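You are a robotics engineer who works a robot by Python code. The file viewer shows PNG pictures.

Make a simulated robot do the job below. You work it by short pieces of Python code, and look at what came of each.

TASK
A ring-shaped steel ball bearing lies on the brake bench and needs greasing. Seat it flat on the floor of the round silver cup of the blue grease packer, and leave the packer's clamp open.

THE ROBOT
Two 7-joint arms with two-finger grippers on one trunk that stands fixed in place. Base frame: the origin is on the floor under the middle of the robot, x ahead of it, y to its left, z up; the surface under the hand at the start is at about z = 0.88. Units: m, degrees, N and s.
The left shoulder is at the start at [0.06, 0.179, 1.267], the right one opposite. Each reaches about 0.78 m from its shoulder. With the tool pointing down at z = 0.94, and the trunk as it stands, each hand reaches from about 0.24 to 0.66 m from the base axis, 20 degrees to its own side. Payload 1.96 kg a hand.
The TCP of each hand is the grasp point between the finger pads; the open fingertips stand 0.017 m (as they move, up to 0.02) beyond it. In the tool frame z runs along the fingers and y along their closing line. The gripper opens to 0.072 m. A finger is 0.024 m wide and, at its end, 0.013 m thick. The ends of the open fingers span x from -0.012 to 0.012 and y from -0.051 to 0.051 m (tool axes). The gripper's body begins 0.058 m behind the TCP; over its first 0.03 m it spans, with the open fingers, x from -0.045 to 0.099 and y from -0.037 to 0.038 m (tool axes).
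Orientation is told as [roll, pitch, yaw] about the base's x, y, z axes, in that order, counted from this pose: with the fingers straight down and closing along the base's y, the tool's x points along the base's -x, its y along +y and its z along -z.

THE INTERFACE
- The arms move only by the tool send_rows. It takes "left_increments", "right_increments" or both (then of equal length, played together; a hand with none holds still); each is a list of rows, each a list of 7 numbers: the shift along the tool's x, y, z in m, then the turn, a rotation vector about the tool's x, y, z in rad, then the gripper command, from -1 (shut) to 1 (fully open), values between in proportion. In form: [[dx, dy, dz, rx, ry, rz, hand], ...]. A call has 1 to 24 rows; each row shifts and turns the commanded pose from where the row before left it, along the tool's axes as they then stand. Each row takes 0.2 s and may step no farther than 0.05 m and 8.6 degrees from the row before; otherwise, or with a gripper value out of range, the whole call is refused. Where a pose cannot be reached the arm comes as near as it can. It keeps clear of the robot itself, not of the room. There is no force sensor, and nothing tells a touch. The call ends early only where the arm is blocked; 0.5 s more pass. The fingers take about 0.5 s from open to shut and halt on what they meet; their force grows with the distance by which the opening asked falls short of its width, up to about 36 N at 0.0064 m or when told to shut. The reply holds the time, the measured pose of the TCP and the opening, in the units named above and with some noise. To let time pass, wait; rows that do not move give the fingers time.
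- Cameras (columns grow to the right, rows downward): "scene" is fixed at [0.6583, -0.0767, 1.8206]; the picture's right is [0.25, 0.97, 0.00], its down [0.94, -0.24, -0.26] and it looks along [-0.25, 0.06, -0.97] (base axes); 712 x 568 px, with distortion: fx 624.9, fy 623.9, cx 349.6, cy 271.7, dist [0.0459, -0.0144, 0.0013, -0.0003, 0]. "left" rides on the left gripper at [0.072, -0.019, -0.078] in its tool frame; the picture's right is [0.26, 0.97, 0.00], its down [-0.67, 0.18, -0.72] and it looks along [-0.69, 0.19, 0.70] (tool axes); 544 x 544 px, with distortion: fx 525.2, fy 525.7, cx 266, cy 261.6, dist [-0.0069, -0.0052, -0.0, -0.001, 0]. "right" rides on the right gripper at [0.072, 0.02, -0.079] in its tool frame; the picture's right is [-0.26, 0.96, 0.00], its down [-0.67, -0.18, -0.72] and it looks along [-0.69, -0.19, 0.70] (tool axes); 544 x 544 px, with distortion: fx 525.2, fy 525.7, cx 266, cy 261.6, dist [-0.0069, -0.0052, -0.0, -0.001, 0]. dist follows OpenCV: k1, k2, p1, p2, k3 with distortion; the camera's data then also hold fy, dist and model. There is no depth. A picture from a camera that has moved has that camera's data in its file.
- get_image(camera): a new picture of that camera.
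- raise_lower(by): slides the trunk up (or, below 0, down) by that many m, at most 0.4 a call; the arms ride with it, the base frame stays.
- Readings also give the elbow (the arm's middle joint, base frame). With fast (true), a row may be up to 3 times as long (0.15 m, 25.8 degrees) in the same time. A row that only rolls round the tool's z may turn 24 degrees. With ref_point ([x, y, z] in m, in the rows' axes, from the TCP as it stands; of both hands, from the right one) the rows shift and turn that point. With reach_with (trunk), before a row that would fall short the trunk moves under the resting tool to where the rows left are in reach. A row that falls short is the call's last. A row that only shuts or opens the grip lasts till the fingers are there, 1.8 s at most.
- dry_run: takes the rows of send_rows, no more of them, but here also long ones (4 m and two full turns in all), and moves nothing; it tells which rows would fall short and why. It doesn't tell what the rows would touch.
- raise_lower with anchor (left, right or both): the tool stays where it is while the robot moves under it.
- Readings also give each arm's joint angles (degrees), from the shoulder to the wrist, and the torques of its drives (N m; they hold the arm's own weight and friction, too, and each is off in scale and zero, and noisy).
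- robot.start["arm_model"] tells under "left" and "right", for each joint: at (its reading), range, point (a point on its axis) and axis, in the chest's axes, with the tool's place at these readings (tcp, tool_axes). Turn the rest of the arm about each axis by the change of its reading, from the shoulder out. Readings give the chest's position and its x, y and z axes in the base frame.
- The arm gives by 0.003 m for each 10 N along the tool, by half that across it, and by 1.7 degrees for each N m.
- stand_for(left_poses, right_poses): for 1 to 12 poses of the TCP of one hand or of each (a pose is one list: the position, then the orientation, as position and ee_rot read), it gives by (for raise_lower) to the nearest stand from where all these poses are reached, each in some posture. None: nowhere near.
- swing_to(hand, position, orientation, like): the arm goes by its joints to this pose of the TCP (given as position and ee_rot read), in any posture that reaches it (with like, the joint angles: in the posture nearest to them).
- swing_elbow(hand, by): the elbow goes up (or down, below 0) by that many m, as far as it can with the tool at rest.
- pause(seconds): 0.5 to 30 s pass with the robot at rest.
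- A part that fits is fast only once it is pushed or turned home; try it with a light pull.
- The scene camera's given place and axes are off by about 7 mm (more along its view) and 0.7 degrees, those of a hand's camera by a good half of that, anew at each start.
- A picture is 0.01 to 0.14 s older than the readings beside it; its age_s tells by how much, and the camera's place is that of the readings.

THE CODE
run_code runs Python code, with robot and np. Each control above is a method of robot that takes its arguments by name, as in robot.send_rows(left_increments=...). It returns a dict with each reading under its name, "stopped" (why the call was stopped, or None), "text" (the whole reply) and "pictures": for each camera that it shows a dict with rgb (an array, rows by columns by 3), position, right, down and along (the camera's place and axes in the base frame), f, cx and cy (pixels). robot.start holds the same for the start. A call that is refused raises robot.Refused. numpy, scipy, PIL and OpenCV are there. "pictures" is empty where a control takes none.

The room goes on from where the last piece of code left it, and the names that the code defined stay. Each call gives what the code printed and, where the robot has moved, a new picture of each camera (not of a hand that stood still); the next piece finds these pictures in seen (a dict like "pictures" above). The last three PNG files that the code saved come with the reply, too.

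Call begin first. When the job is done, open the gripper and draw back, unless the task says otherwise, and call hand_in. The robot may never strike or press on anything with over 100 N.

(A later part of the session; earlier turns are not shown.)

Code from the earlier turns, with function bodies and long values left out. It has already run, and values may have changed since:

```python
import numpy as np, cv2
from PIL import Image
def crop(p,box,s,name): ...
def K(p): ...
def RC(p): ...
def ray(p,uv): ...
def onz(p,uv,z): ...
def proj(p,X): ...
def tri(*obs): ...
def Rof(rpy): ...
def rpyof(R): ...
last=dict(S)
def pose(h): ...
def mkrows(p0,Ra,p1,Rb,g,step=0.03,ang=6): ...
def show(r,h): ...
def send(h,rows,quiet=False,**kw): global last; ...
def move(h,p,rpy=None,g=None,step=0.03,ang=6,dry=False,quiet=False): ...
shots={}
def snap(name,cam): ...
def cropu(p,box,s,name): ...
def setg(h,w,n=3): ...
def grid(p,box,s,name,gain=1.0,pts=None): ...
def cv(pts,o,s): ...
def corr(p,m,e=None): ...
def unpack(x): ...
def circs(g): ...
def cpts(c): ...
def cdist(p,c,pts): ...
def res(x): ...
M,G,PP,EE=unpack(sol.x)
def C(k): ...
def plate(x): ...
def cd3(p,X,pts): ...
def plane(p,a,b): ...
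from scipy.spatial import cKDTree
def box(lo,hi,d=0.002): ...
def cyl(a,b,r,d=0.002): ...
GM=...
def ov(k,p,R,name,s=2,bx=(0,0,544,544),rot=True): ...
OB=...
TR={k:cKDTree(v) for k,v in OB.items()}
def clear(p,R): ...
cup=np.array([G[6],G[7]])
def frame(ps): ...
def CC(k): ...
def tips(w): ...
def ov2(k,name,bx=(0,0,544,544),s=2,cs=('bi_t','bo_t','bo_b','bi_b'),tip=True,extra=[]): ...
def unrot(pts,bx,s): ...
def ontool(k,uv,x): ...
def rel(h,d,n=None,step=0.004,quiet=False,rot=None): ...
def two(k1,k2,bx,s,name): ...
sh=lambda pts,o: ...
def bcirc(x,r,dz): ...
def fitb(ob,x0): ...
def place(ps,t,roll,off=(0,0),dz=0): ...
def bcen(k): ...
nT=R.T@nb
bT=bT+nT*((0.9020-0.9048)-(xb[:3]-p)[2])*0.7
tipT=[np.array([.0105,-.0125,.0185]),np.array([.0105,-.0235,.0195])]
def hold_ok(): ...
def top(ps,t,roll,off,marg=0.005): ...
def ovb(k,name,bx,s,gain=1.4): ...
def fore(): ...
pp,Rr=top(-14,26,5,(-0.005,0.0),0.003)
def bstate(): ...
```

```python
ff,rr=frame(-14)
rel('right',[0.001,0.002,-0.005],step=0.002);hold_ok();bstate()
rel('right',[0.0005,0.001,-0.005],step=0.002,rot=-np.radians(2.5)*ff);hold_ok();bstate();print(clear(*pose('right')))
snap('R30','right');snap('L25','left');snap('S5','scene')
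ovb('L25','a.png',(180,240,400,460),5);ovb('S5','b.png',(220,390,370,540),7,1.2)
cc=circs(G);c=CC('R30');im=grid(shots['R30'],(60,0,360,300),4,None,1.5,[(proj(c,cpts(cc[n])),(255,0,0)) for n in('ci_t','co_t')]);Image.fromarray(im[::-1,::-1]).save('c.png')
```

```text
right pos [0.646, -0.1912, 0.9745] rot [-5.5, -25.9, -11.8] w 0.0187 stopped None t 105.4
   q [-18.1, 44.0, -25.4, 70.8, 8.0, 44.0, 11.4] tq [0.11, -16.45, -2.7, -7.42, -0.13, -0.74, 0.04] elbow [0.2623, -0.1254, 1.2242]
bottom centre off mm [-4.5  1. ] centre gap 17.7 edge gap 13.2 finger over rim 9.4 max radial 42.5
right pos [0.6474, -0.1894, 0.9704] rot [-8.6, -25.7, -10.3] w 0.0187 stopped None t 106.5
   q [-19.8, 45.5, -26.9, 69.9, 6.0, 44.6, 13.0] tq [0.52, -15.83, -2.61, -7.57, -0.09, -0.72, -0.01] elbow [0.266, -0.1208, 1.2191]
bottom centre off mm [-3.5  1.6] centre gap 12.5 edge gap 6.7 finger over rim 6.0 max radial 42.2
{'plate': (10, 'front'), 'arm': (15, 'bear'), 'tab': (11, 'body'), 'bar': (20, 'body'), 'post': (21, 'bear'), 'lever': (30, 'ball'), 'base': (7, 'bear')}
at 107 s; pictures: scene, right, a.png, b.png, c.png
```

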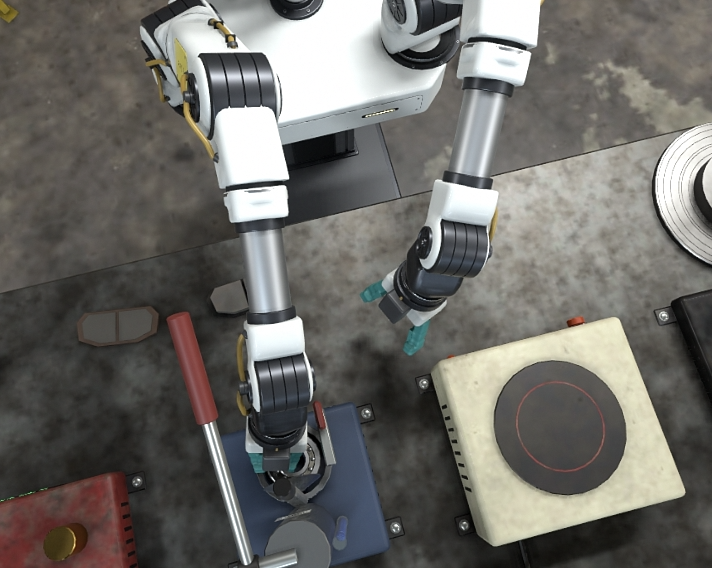

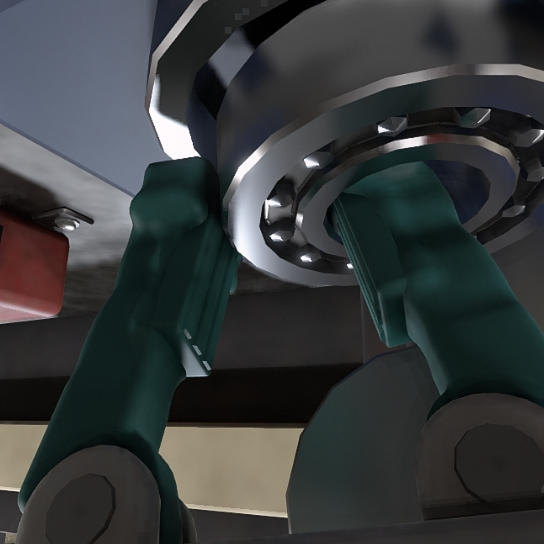

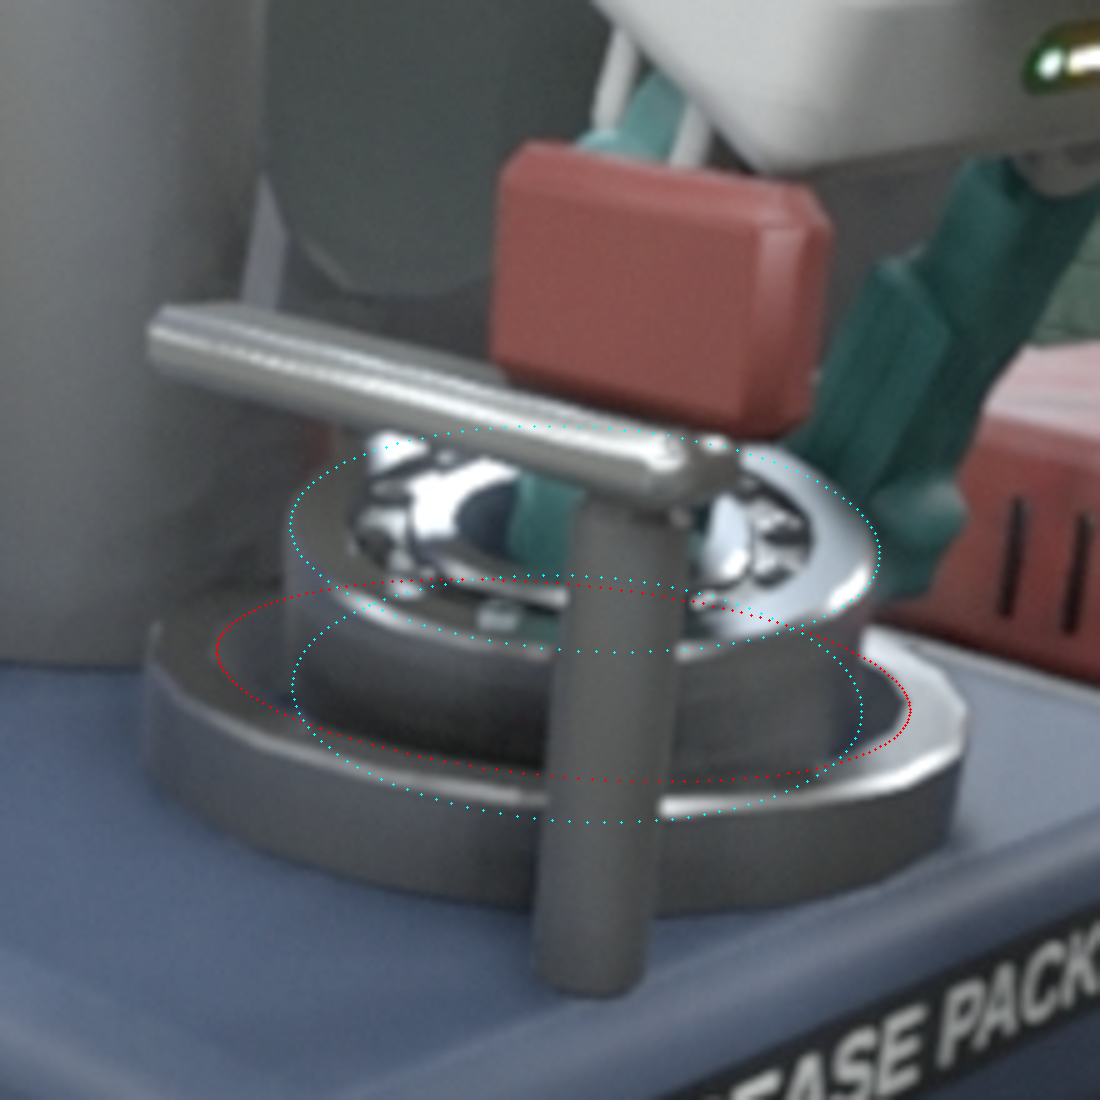

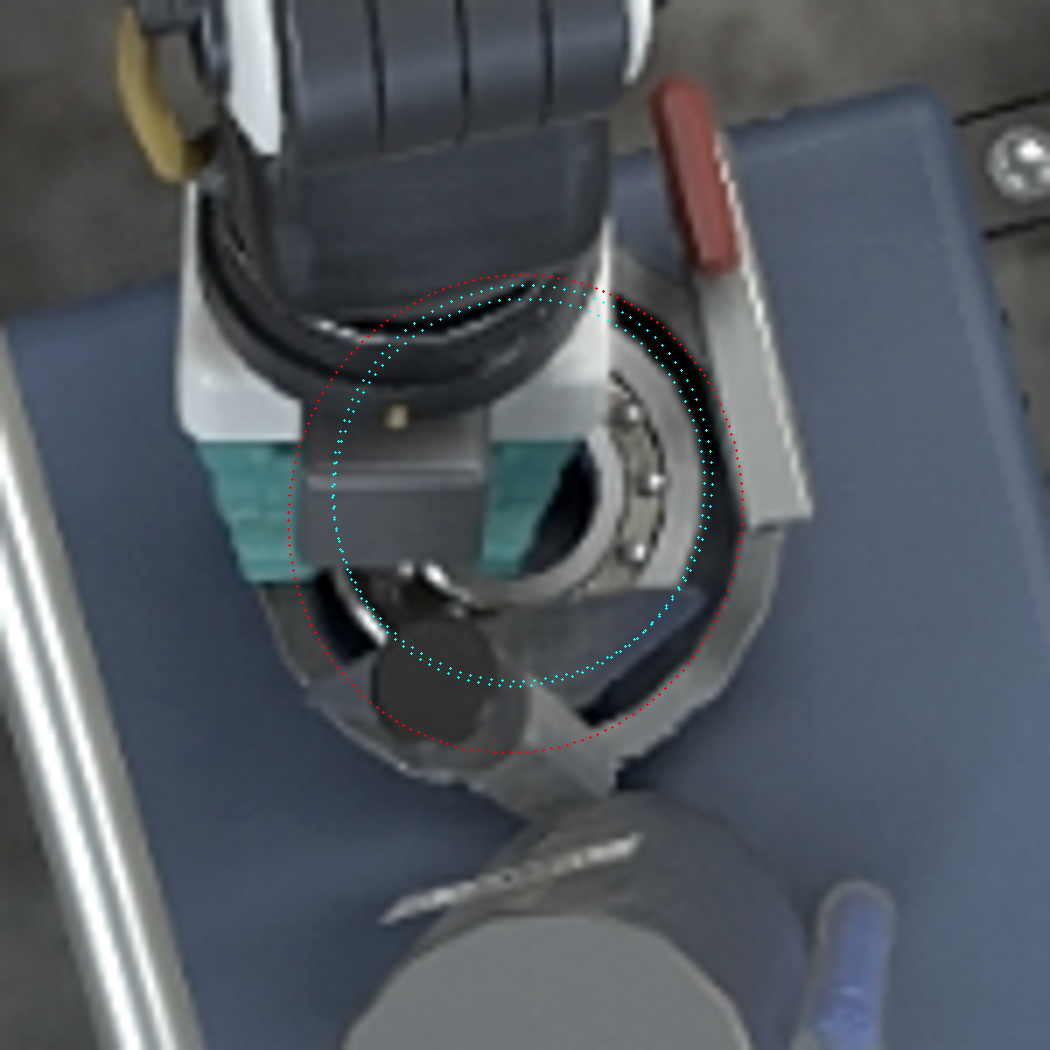

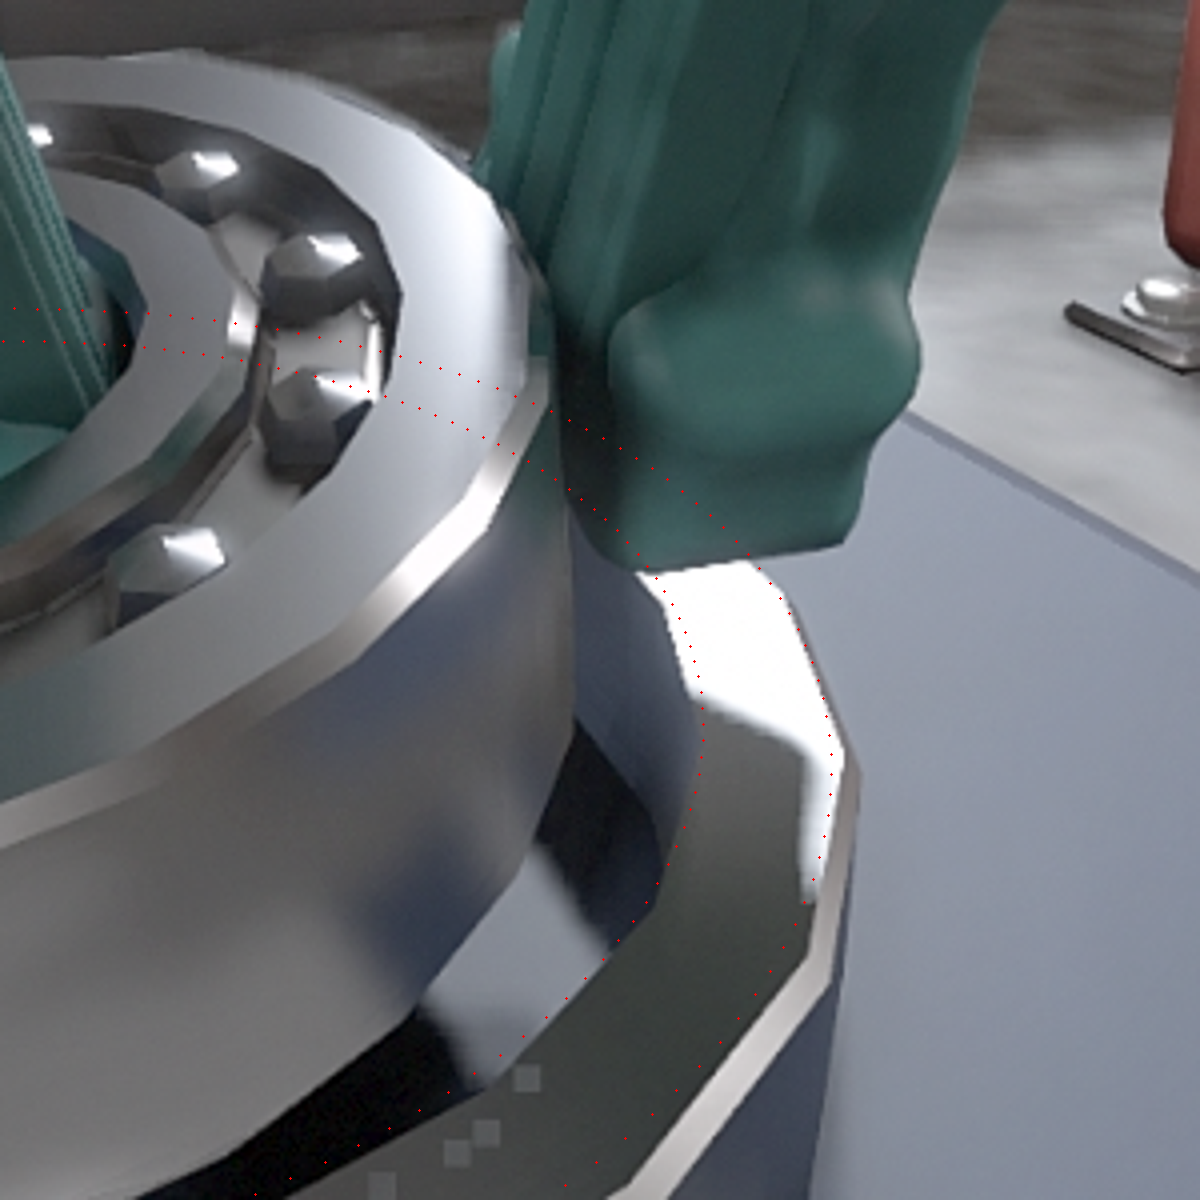

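```python
rel('right',[0.001,-0.0005,-0.0055],step=0.0012);hold_ok();bstate();print(clear(*pose('right')))
snap('R31','right');snap('L26','left')
two('L25','L26',(180,240,400,460),4,'a.png');two('R30','R31',(100,0,544,320),2,'b.png')
```

```text
right pos [0.6498, -0.1906, 0.9647] rot [-8.6, -25.6, -10.4] w 0.0187 stopped None t 107.8
   q [-19.5, 46.3, -26.7, 69.6, 6.2, 44.2, 13.0] tq [0.44, -15.95, -2.46, -7.71, -0.15, -0.84, 0.01] elbow [0.2686, -0.1215, 1.2167]
bottom centre off mm [-1.1  0.4] centre gap 6.7 edge gap 1.0 finger over rim 0.3 max radial 39.7
{'plate': (8, 'front'), 'arm': (16, 'bear'), 'tab': (11, 'body'), 'bar': (16, 'body'), 'post': (22, 'body'), 'lever': (32, 'ball'), 'base': (1, 'bear')}
at 108 s; pictures: scene, right, a.png, b.png
```

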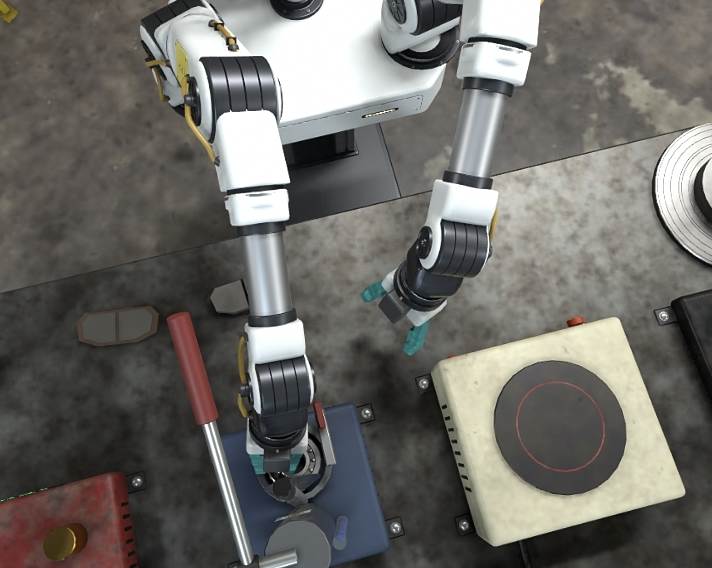

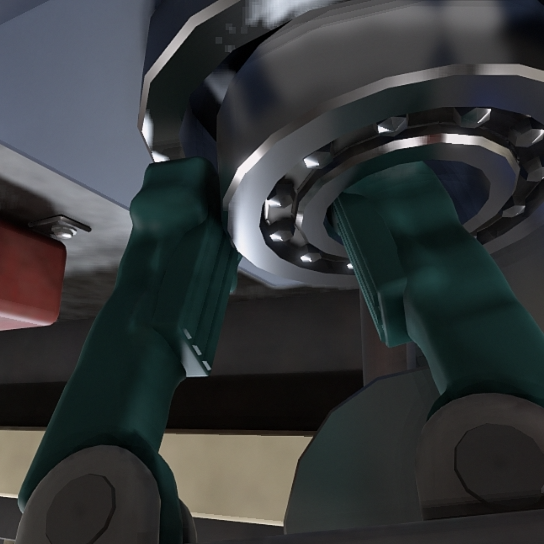

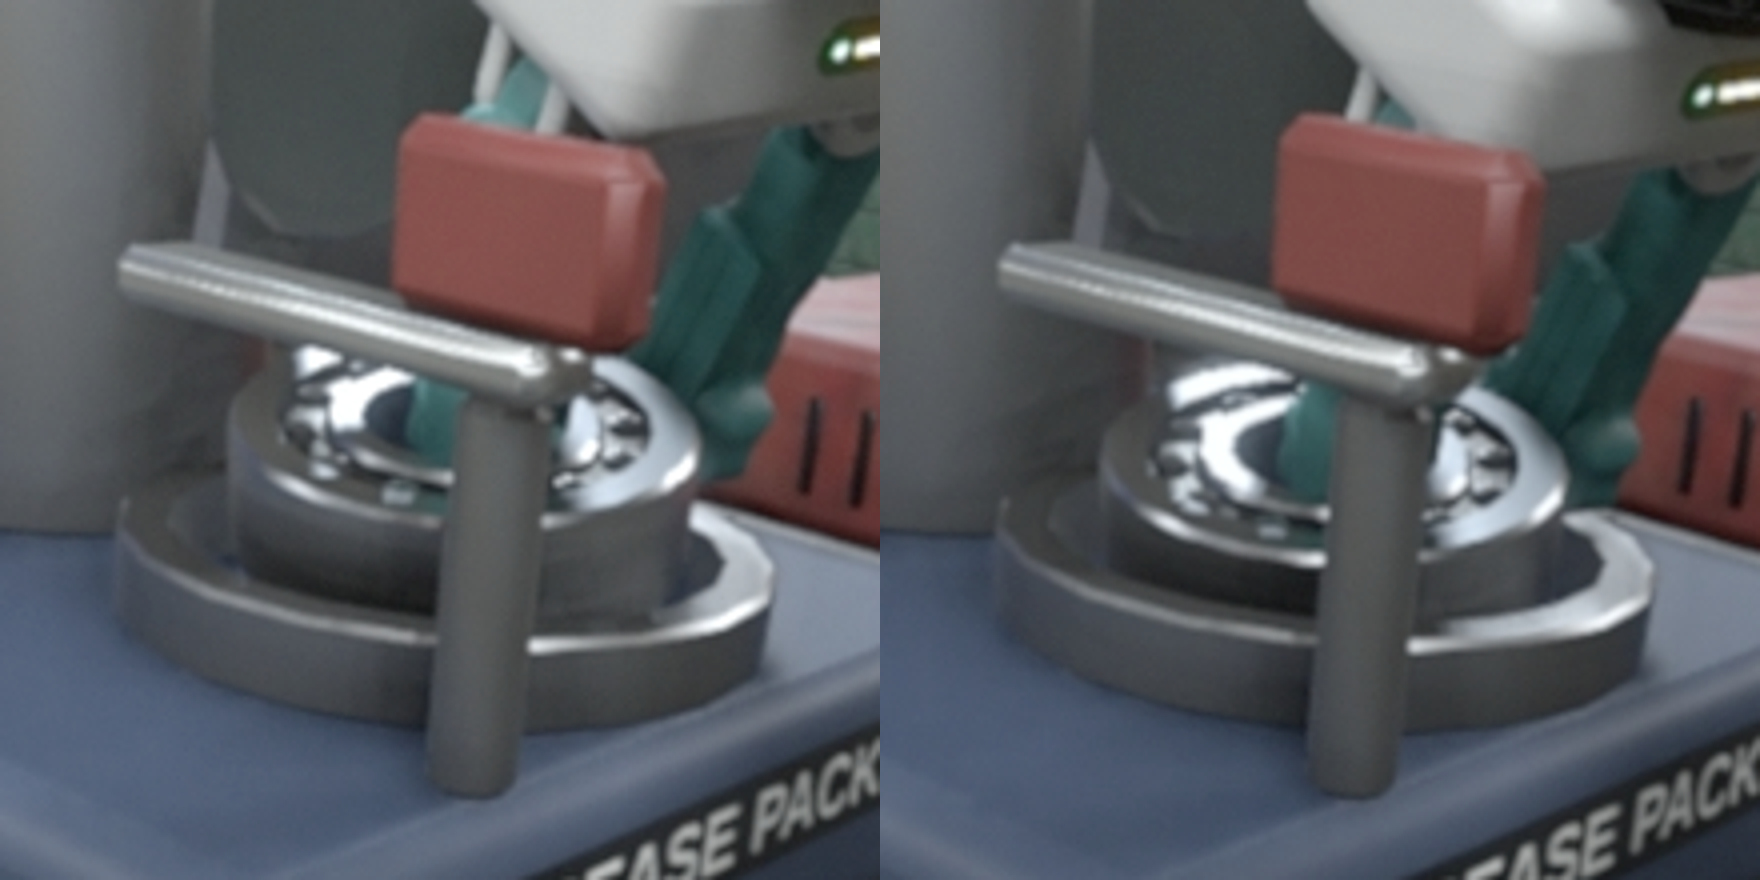

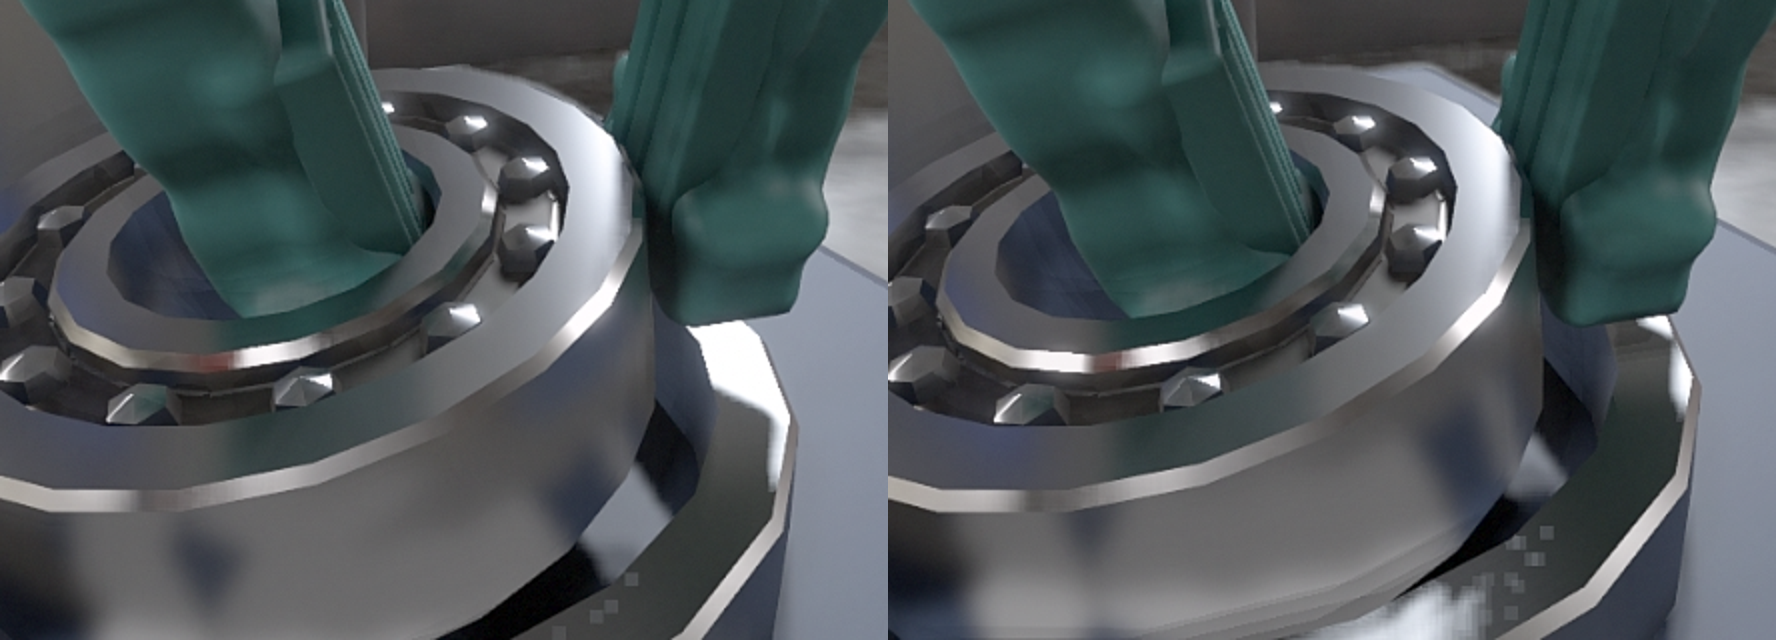

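```python
rel('right',[0,0,-0.001],step=0.0005);bstate()
setg('right',0.026,3)
snap('R32','right');snap('L27','left')
two('L26','L27',(180,240,400,460),4,'a.png');two('R31','R32',(100,0,544,320),2,'b.png')
```

```text
right pos [0.6497, -0.1904, 0.9645] rot [-8.4, -25.6, -10.3] w 0.0187 stopped None t 108.5
   q [-19.4, 46.3, -26.6, 69.5, 6.3, 44.2, 12.9] tq [0.6, -14.93, -2.42, -7.0, -0.16, -0.65, -0.02] elbow [0.2686, -0.1215, 1.2167]
bottom centre off mm [-1.3  0.7] centre gap 6.6 edge gap 1.0 finger over rim 0.1 max radial 40.0
right pos [0.6492, -0.1904, 0.9639] rot [-8.5, -25.4, -10.5] w 0.0265 stopped None t 109.7
   q [-19.3, 46.5, -26.5, 69.4, 6.3, 44.2, 12.9] tq [0.26, -14.57, -2.44, -6.44, -0.17, -0.52, -0.03] elbow [0.2716, -0.1195, 1.2197]
at 110 s; pictures: scene, right, a.png, b.png
```

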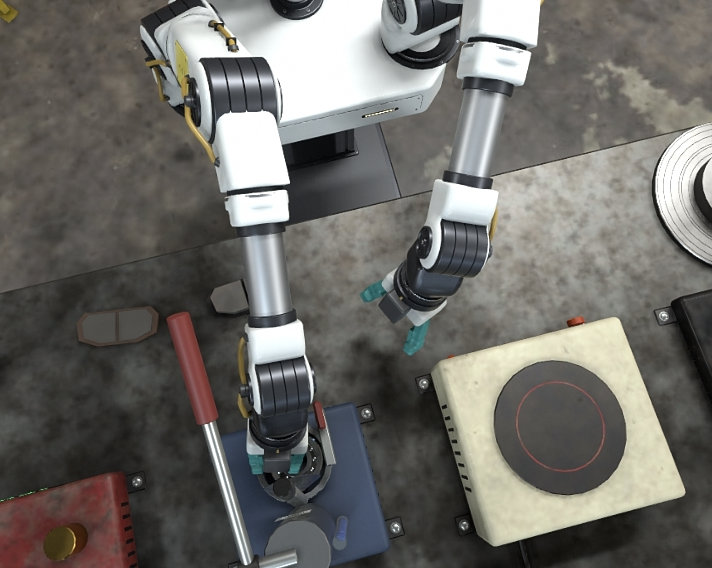

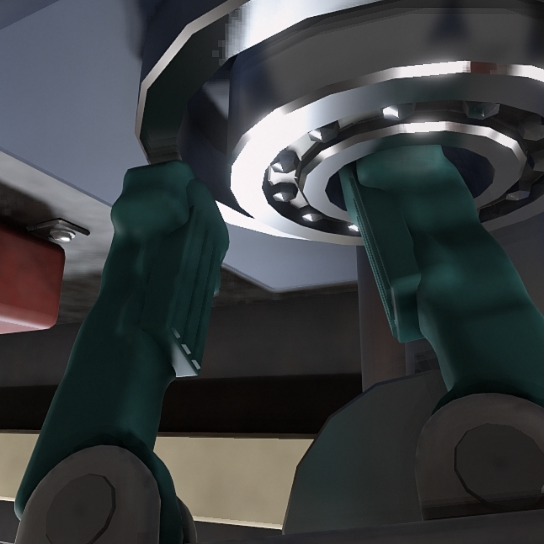

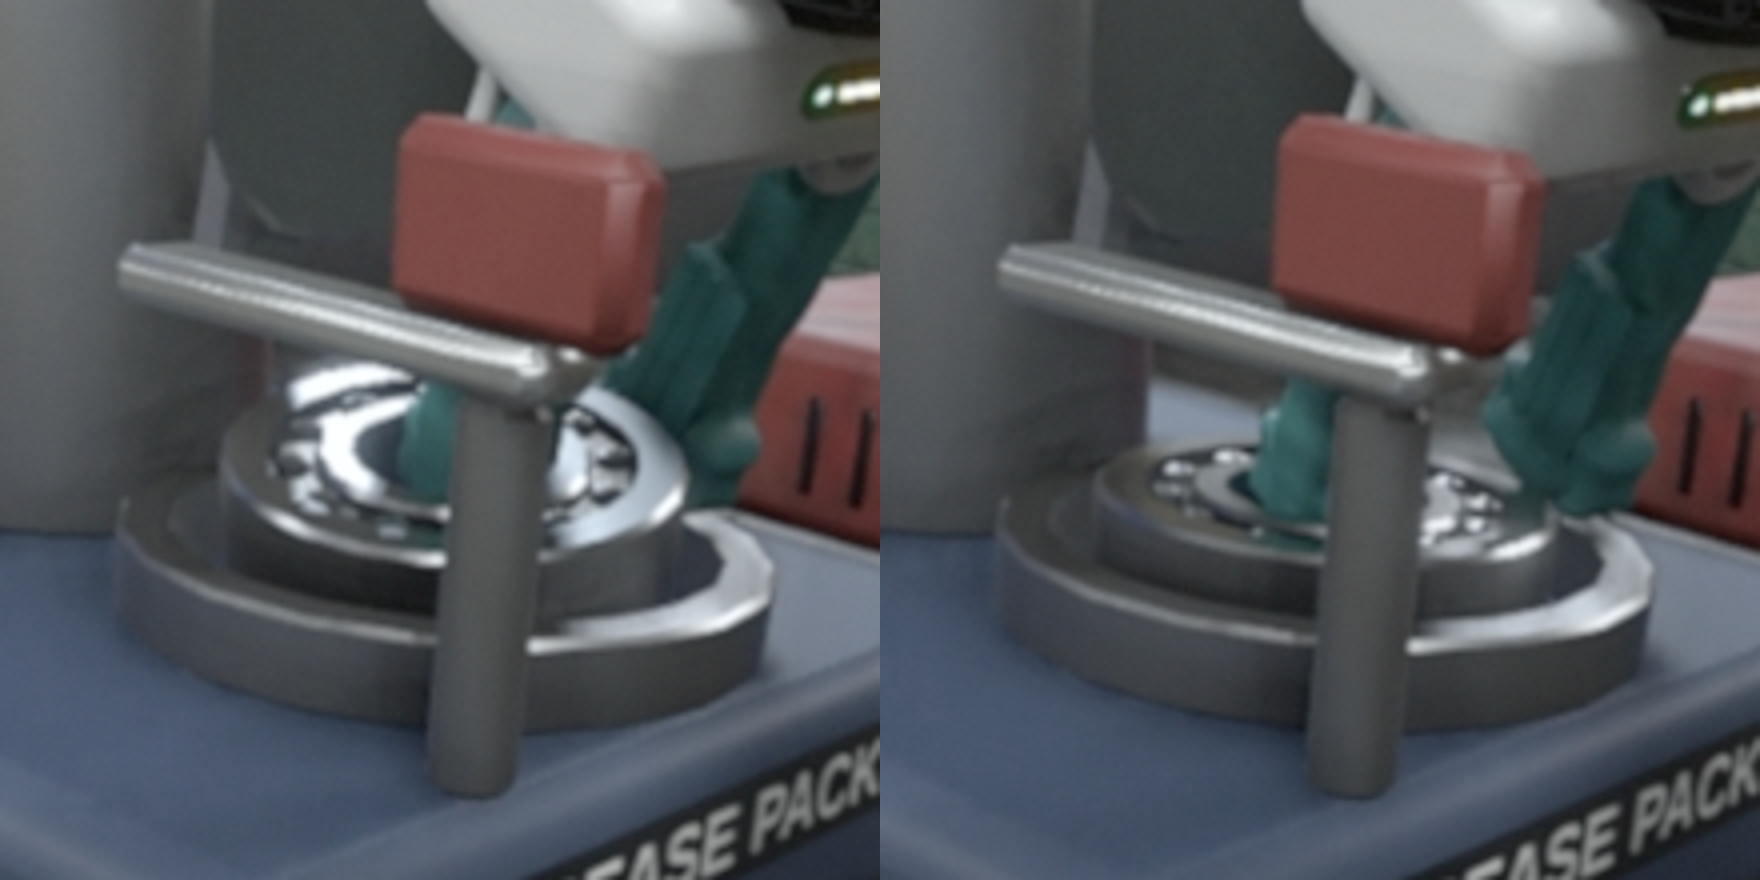

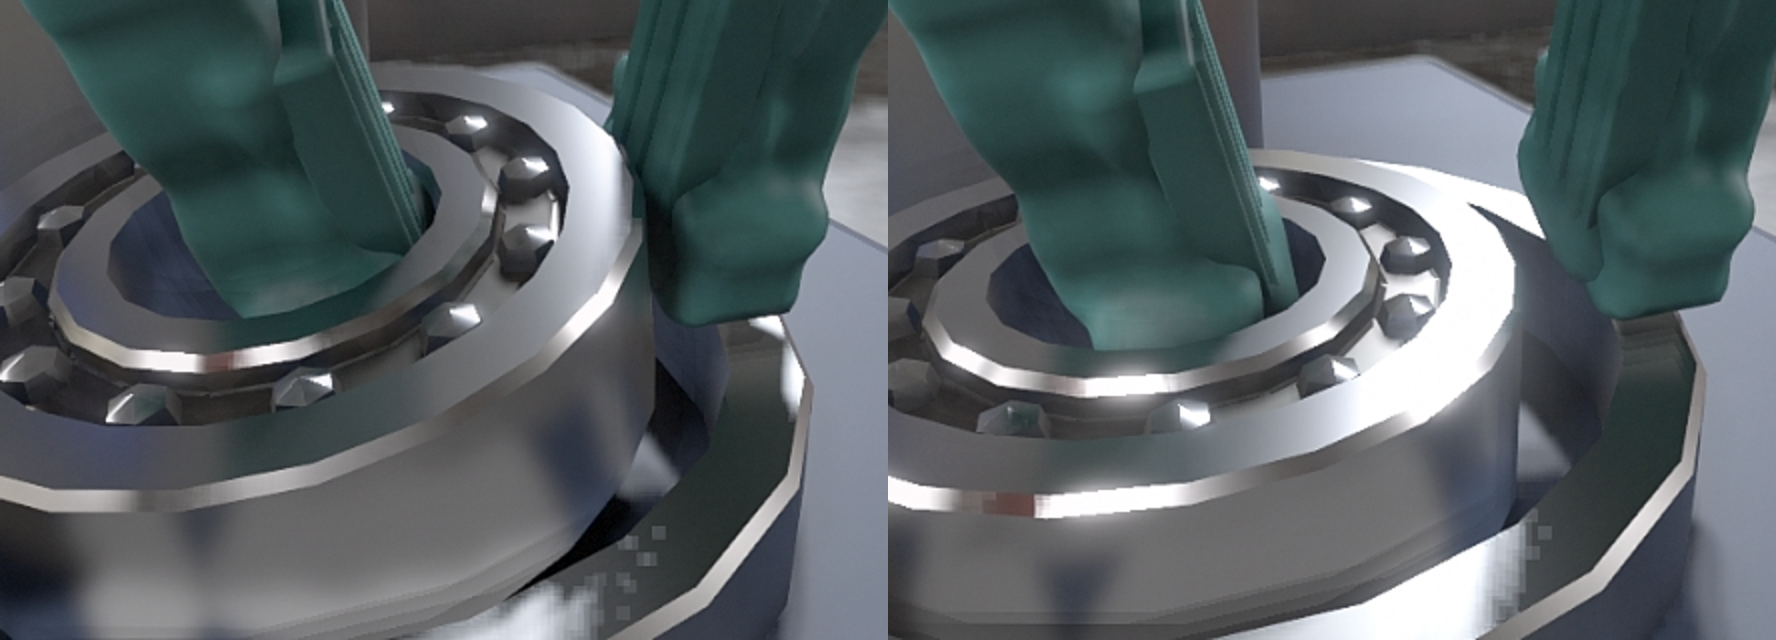

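```python
GM.pop('bear',None)
p,R=pose('right');print(clear(p+[-0.002,0,0.018],R))
rel('right',[-0.002,0,0.018],step=0.003)
snap('R33','right');snap('L28','left')
two('L27','L28',(180,240,400,460),4,'a.png')
```

```text
{'plate': (8, 'front'), 'arm': (19, 'front'), 'tab': (15, 'body'), 'bar': (23, 'fingU'), 'post': (33, 'fingU'), 'lever': (22, 'ball'), 'base': (1000, '')}
right pos [0.6459, -0.1898, 0.9811] rot [-8.5, -25.6, -10.4] w 0.0265 stopped None t 111.4
   q [-19.5, 44.5, -26.8, 69.3, 5.9, 46.2, 12.7] tq [0.3, -14.91, -2.07, -6.28, -0.17, -0.48, -0.08] elbow [0.2649, -0.1231, 1.2262]
at 111 s; pictures: scene, right, a.png
```

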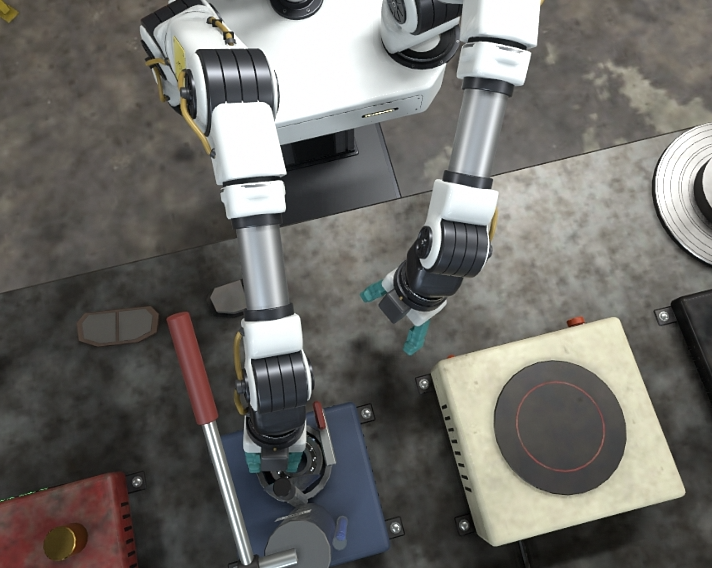

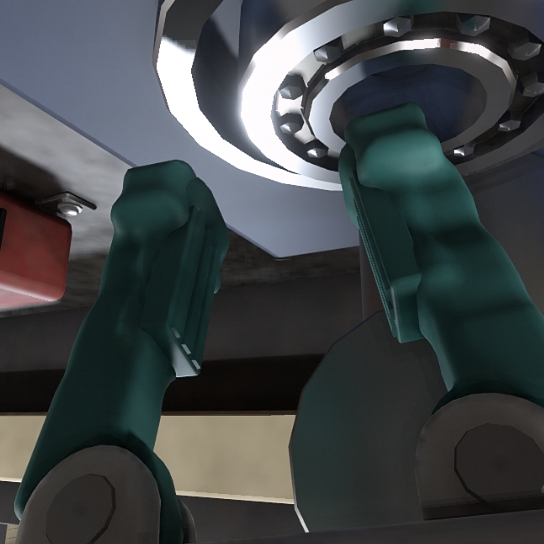

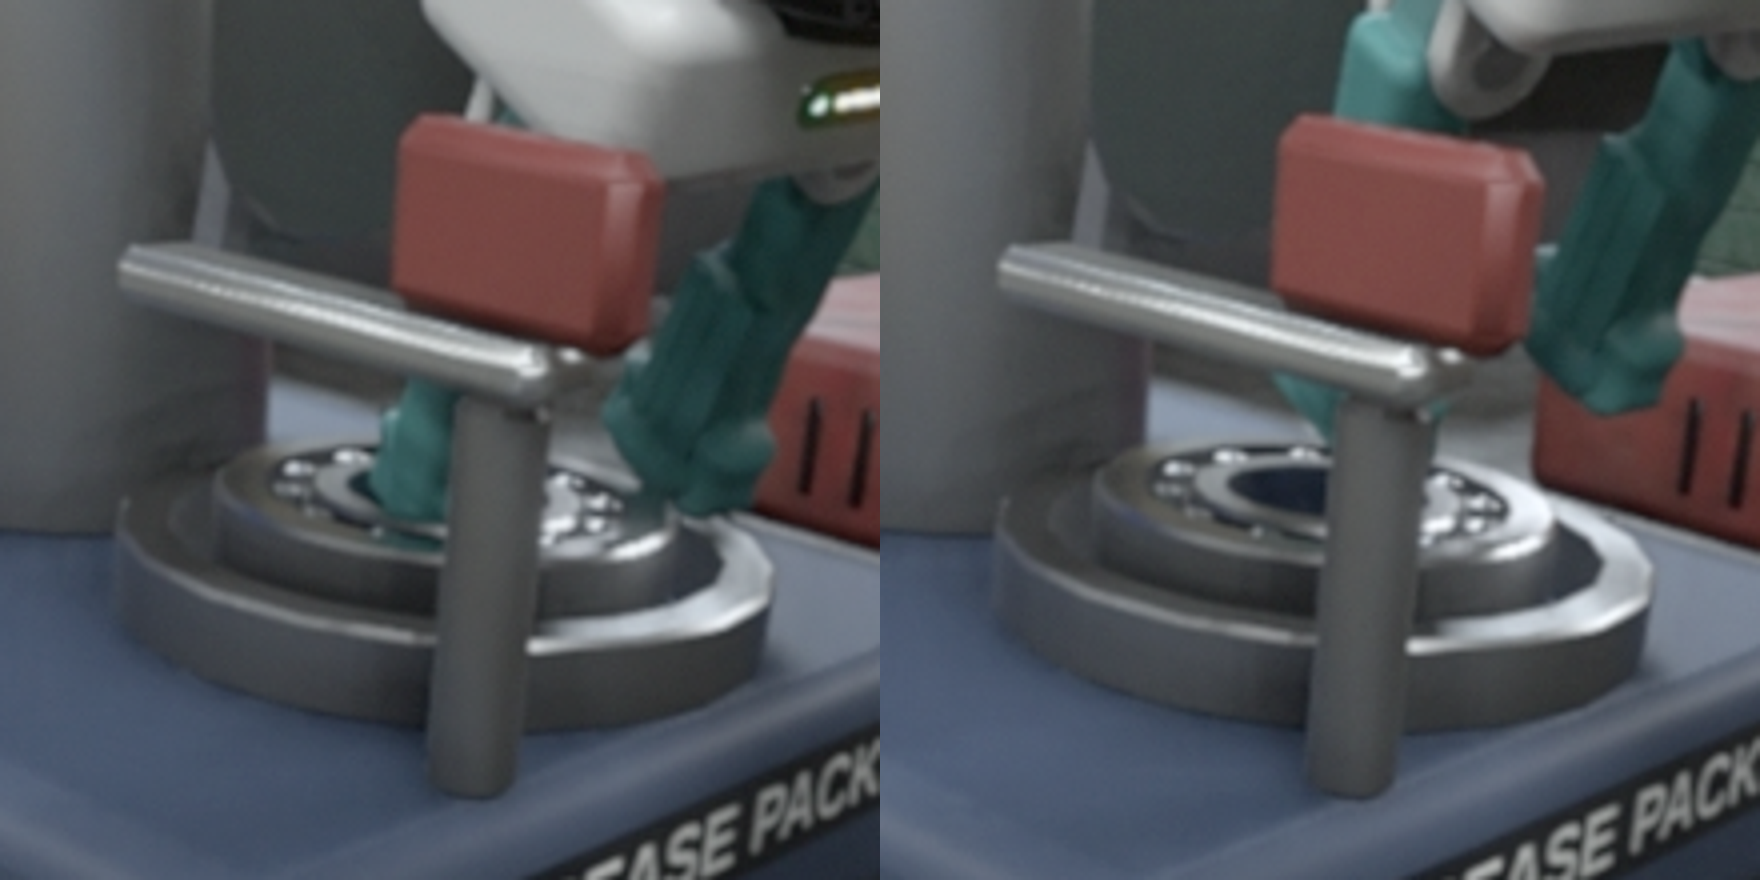

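```python
rel('right',[-0.02,-0.001,0.003],step=0.005,quiet=True)
rel('right',[-0.09,0,0],step=0.012);print(fore())
move('right',[0.49,-0.14,0.99],[0,-22,0],step=0.015,ang=3)
setg('right',0.072,1)
snap('R34','right');snap('L29','left');snap('S6','scene')
exp_=[cpts((cup[0],cup[1],G[9]+0.0213,r)) for r in(.0162,.0356)]
for k,nm,bx,s in(('R34','a.png',(130,220,400,420),4),('L29','b.png',(190,250,390,400),5),('S6','c.png',(220,390,370,540),6)):
    im=grid(shots[k],bx,s,None,1.3,[(proj(CC(k),e),(0,255,255)) for e in exp_]);Image.fromarray(im[::-1,::-1] if k[0]!='S' else im).save(nm)
```

```text
right pos [0.5367, -0.1908, 0.9829] rot [-8.5, -25.7, -10.3] w 0.0265 stopped None t 114.8
   q [-32.9, 22.2, -33.7, 104.7, -3.9, 33.4, 18.7] tq [0.45, -9.52, -1.1, -6.28, -0.07, -0.4, -0.03] elbow [0.1762, -0.1212, 1.2935]
107
right pos [0.4893, -0.1401, 0.9912] rot [-0.2, -22.3, -0.1] w 0.0265 stopped None t 116.6
   q [-29.9, 10.7, -25.4, 114.6, 3.9, 33.6, 2.9] tq [0.51, -8.24, -0.48, -6.56, 0.12, -0.39, -0.07] elbow [0.1351, -0.1512, 1.3127]
right pos [0.4896, -0.1398, 0.9914] rot [-0.2, -22.2, -0.1] w 0.072 stopped None t 117.4
   q [-29.8, 10.8, -25.4, 114.4, 4.1, 33.8, 2.8] tq [0.07, -8.67, -0.1, -6.16, 0.07, -0.47, -0.02] elbow [0.1368, -0.1516, 1.3118]
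at 117 s; pictures: scene, right, a.png, b.png, c.png
```

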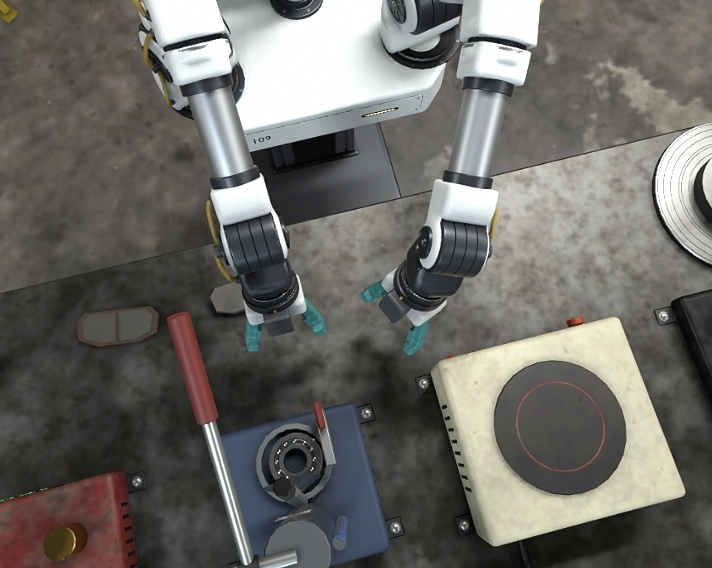

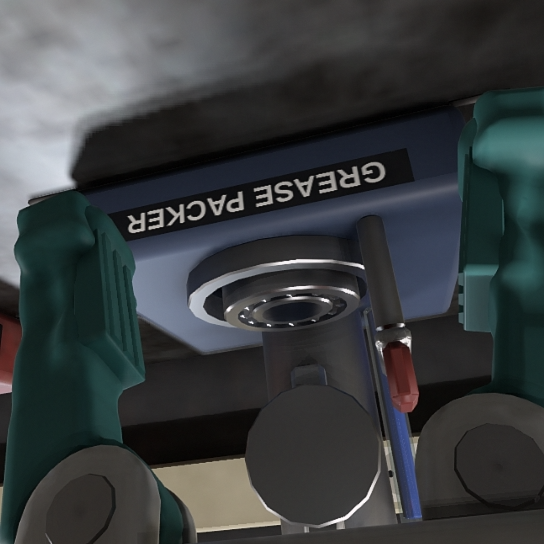

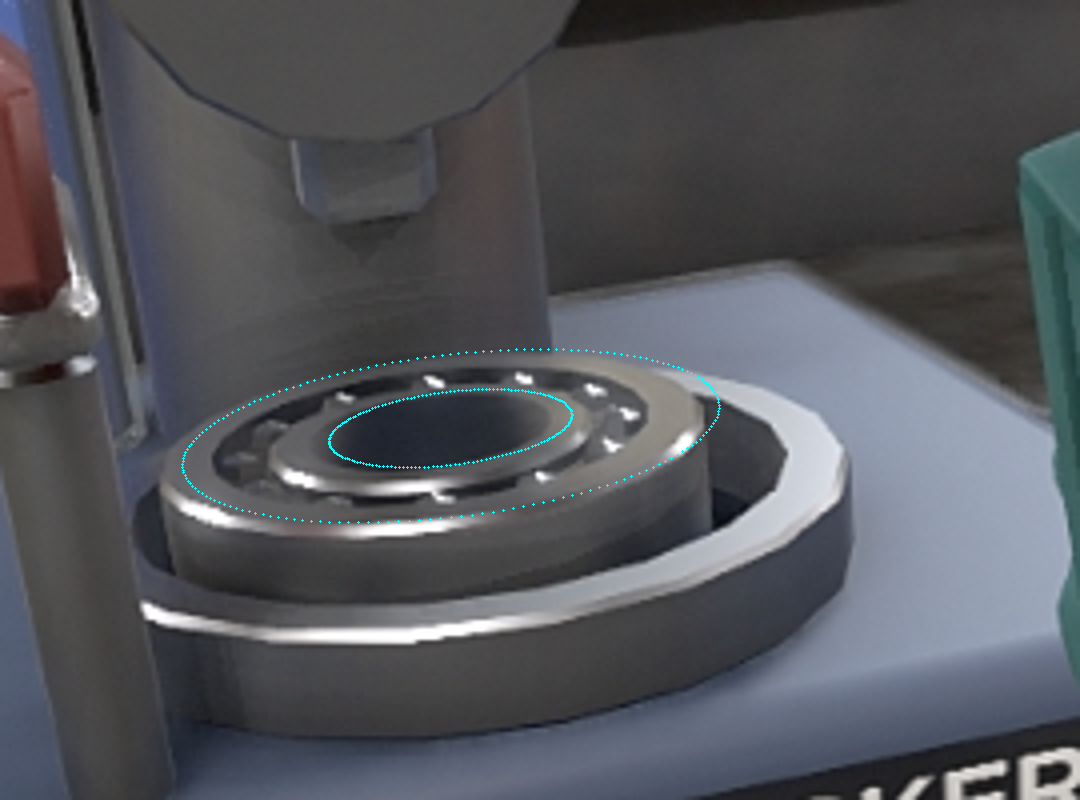

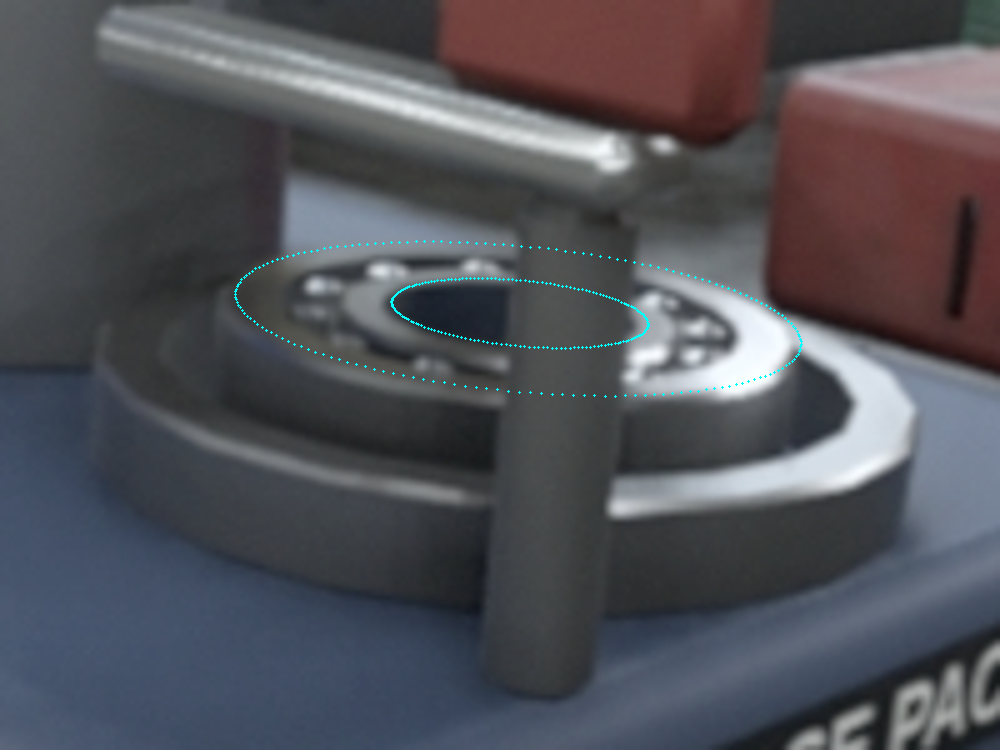

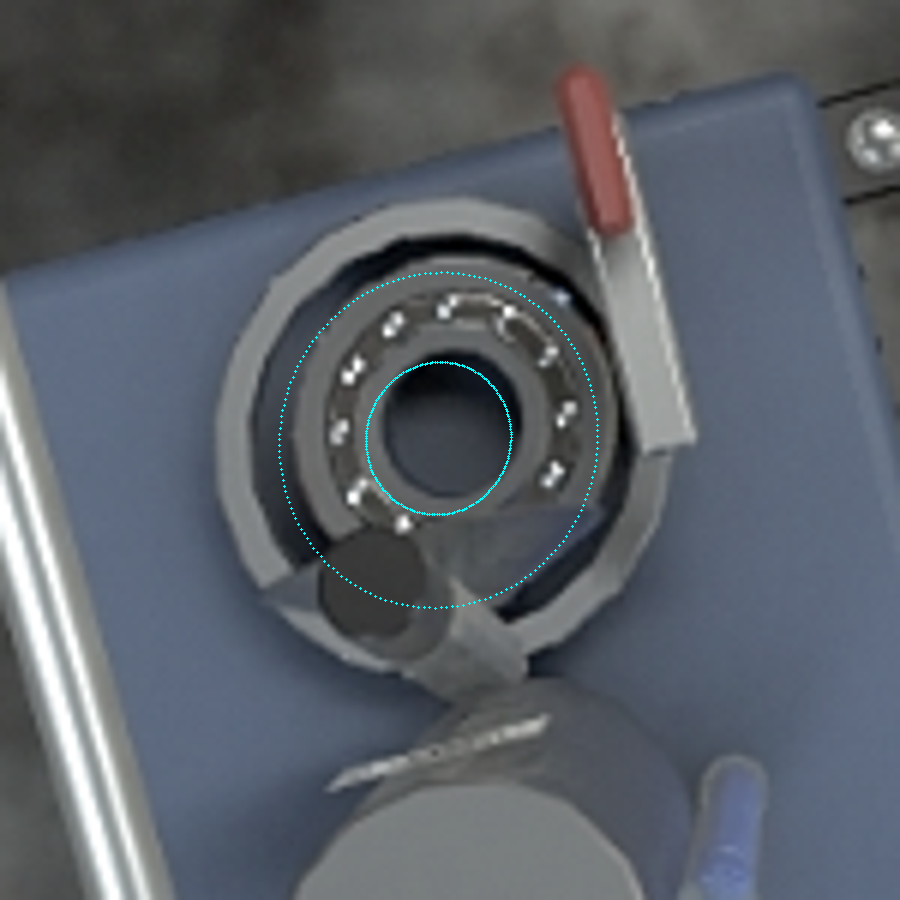

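```python
move('left',[0.43,0.13,1.02],[0,-25,-40])
move('right',[0.42,-0.14,1.02],[0,-22,0])
r=robot.pause(seconds=2);last.update(r)
snap('S7','scene')
a=shots['S0']['rgb'].astype(np.uint8);b=shots['S7']['rgb'].astype(np.uint8)
Image.fromarray(np.vstack([a[260:],b[260:]])).resize((1424,1232),Image.BICUBIC).save('a.png')
```

```text
left pos [0.4336, 0.1301, 1.0193] rot [-0.1, -25.1, -40.5] w 0.0722 stopped None t 118.9
   q [31.2, -2.4, 29.9, 123.4, 26.5, 42.3, -58.9] tq [-0.36, -5.69, 0.62, -6.1, 0.23, -0.18, 0.1] elbow [0.0869, 0.1722, 1.3262]
right pos [0.4181, -0.1417, 1.0191] rot [-0.1, -22.2, 0.0] w 0.072 stopped None t 120.1
   q [-33.2, -7.2, -24.4, 127.6, -10.5, 37.4, 15.6] tq [0.07, -5.18, 0.6, -6.46, 0.02, -0.45, -0.07] elbow [0.0673, -0.1927, 1.3249]
at 122 s; pictures: scene, right, left, a.png
```

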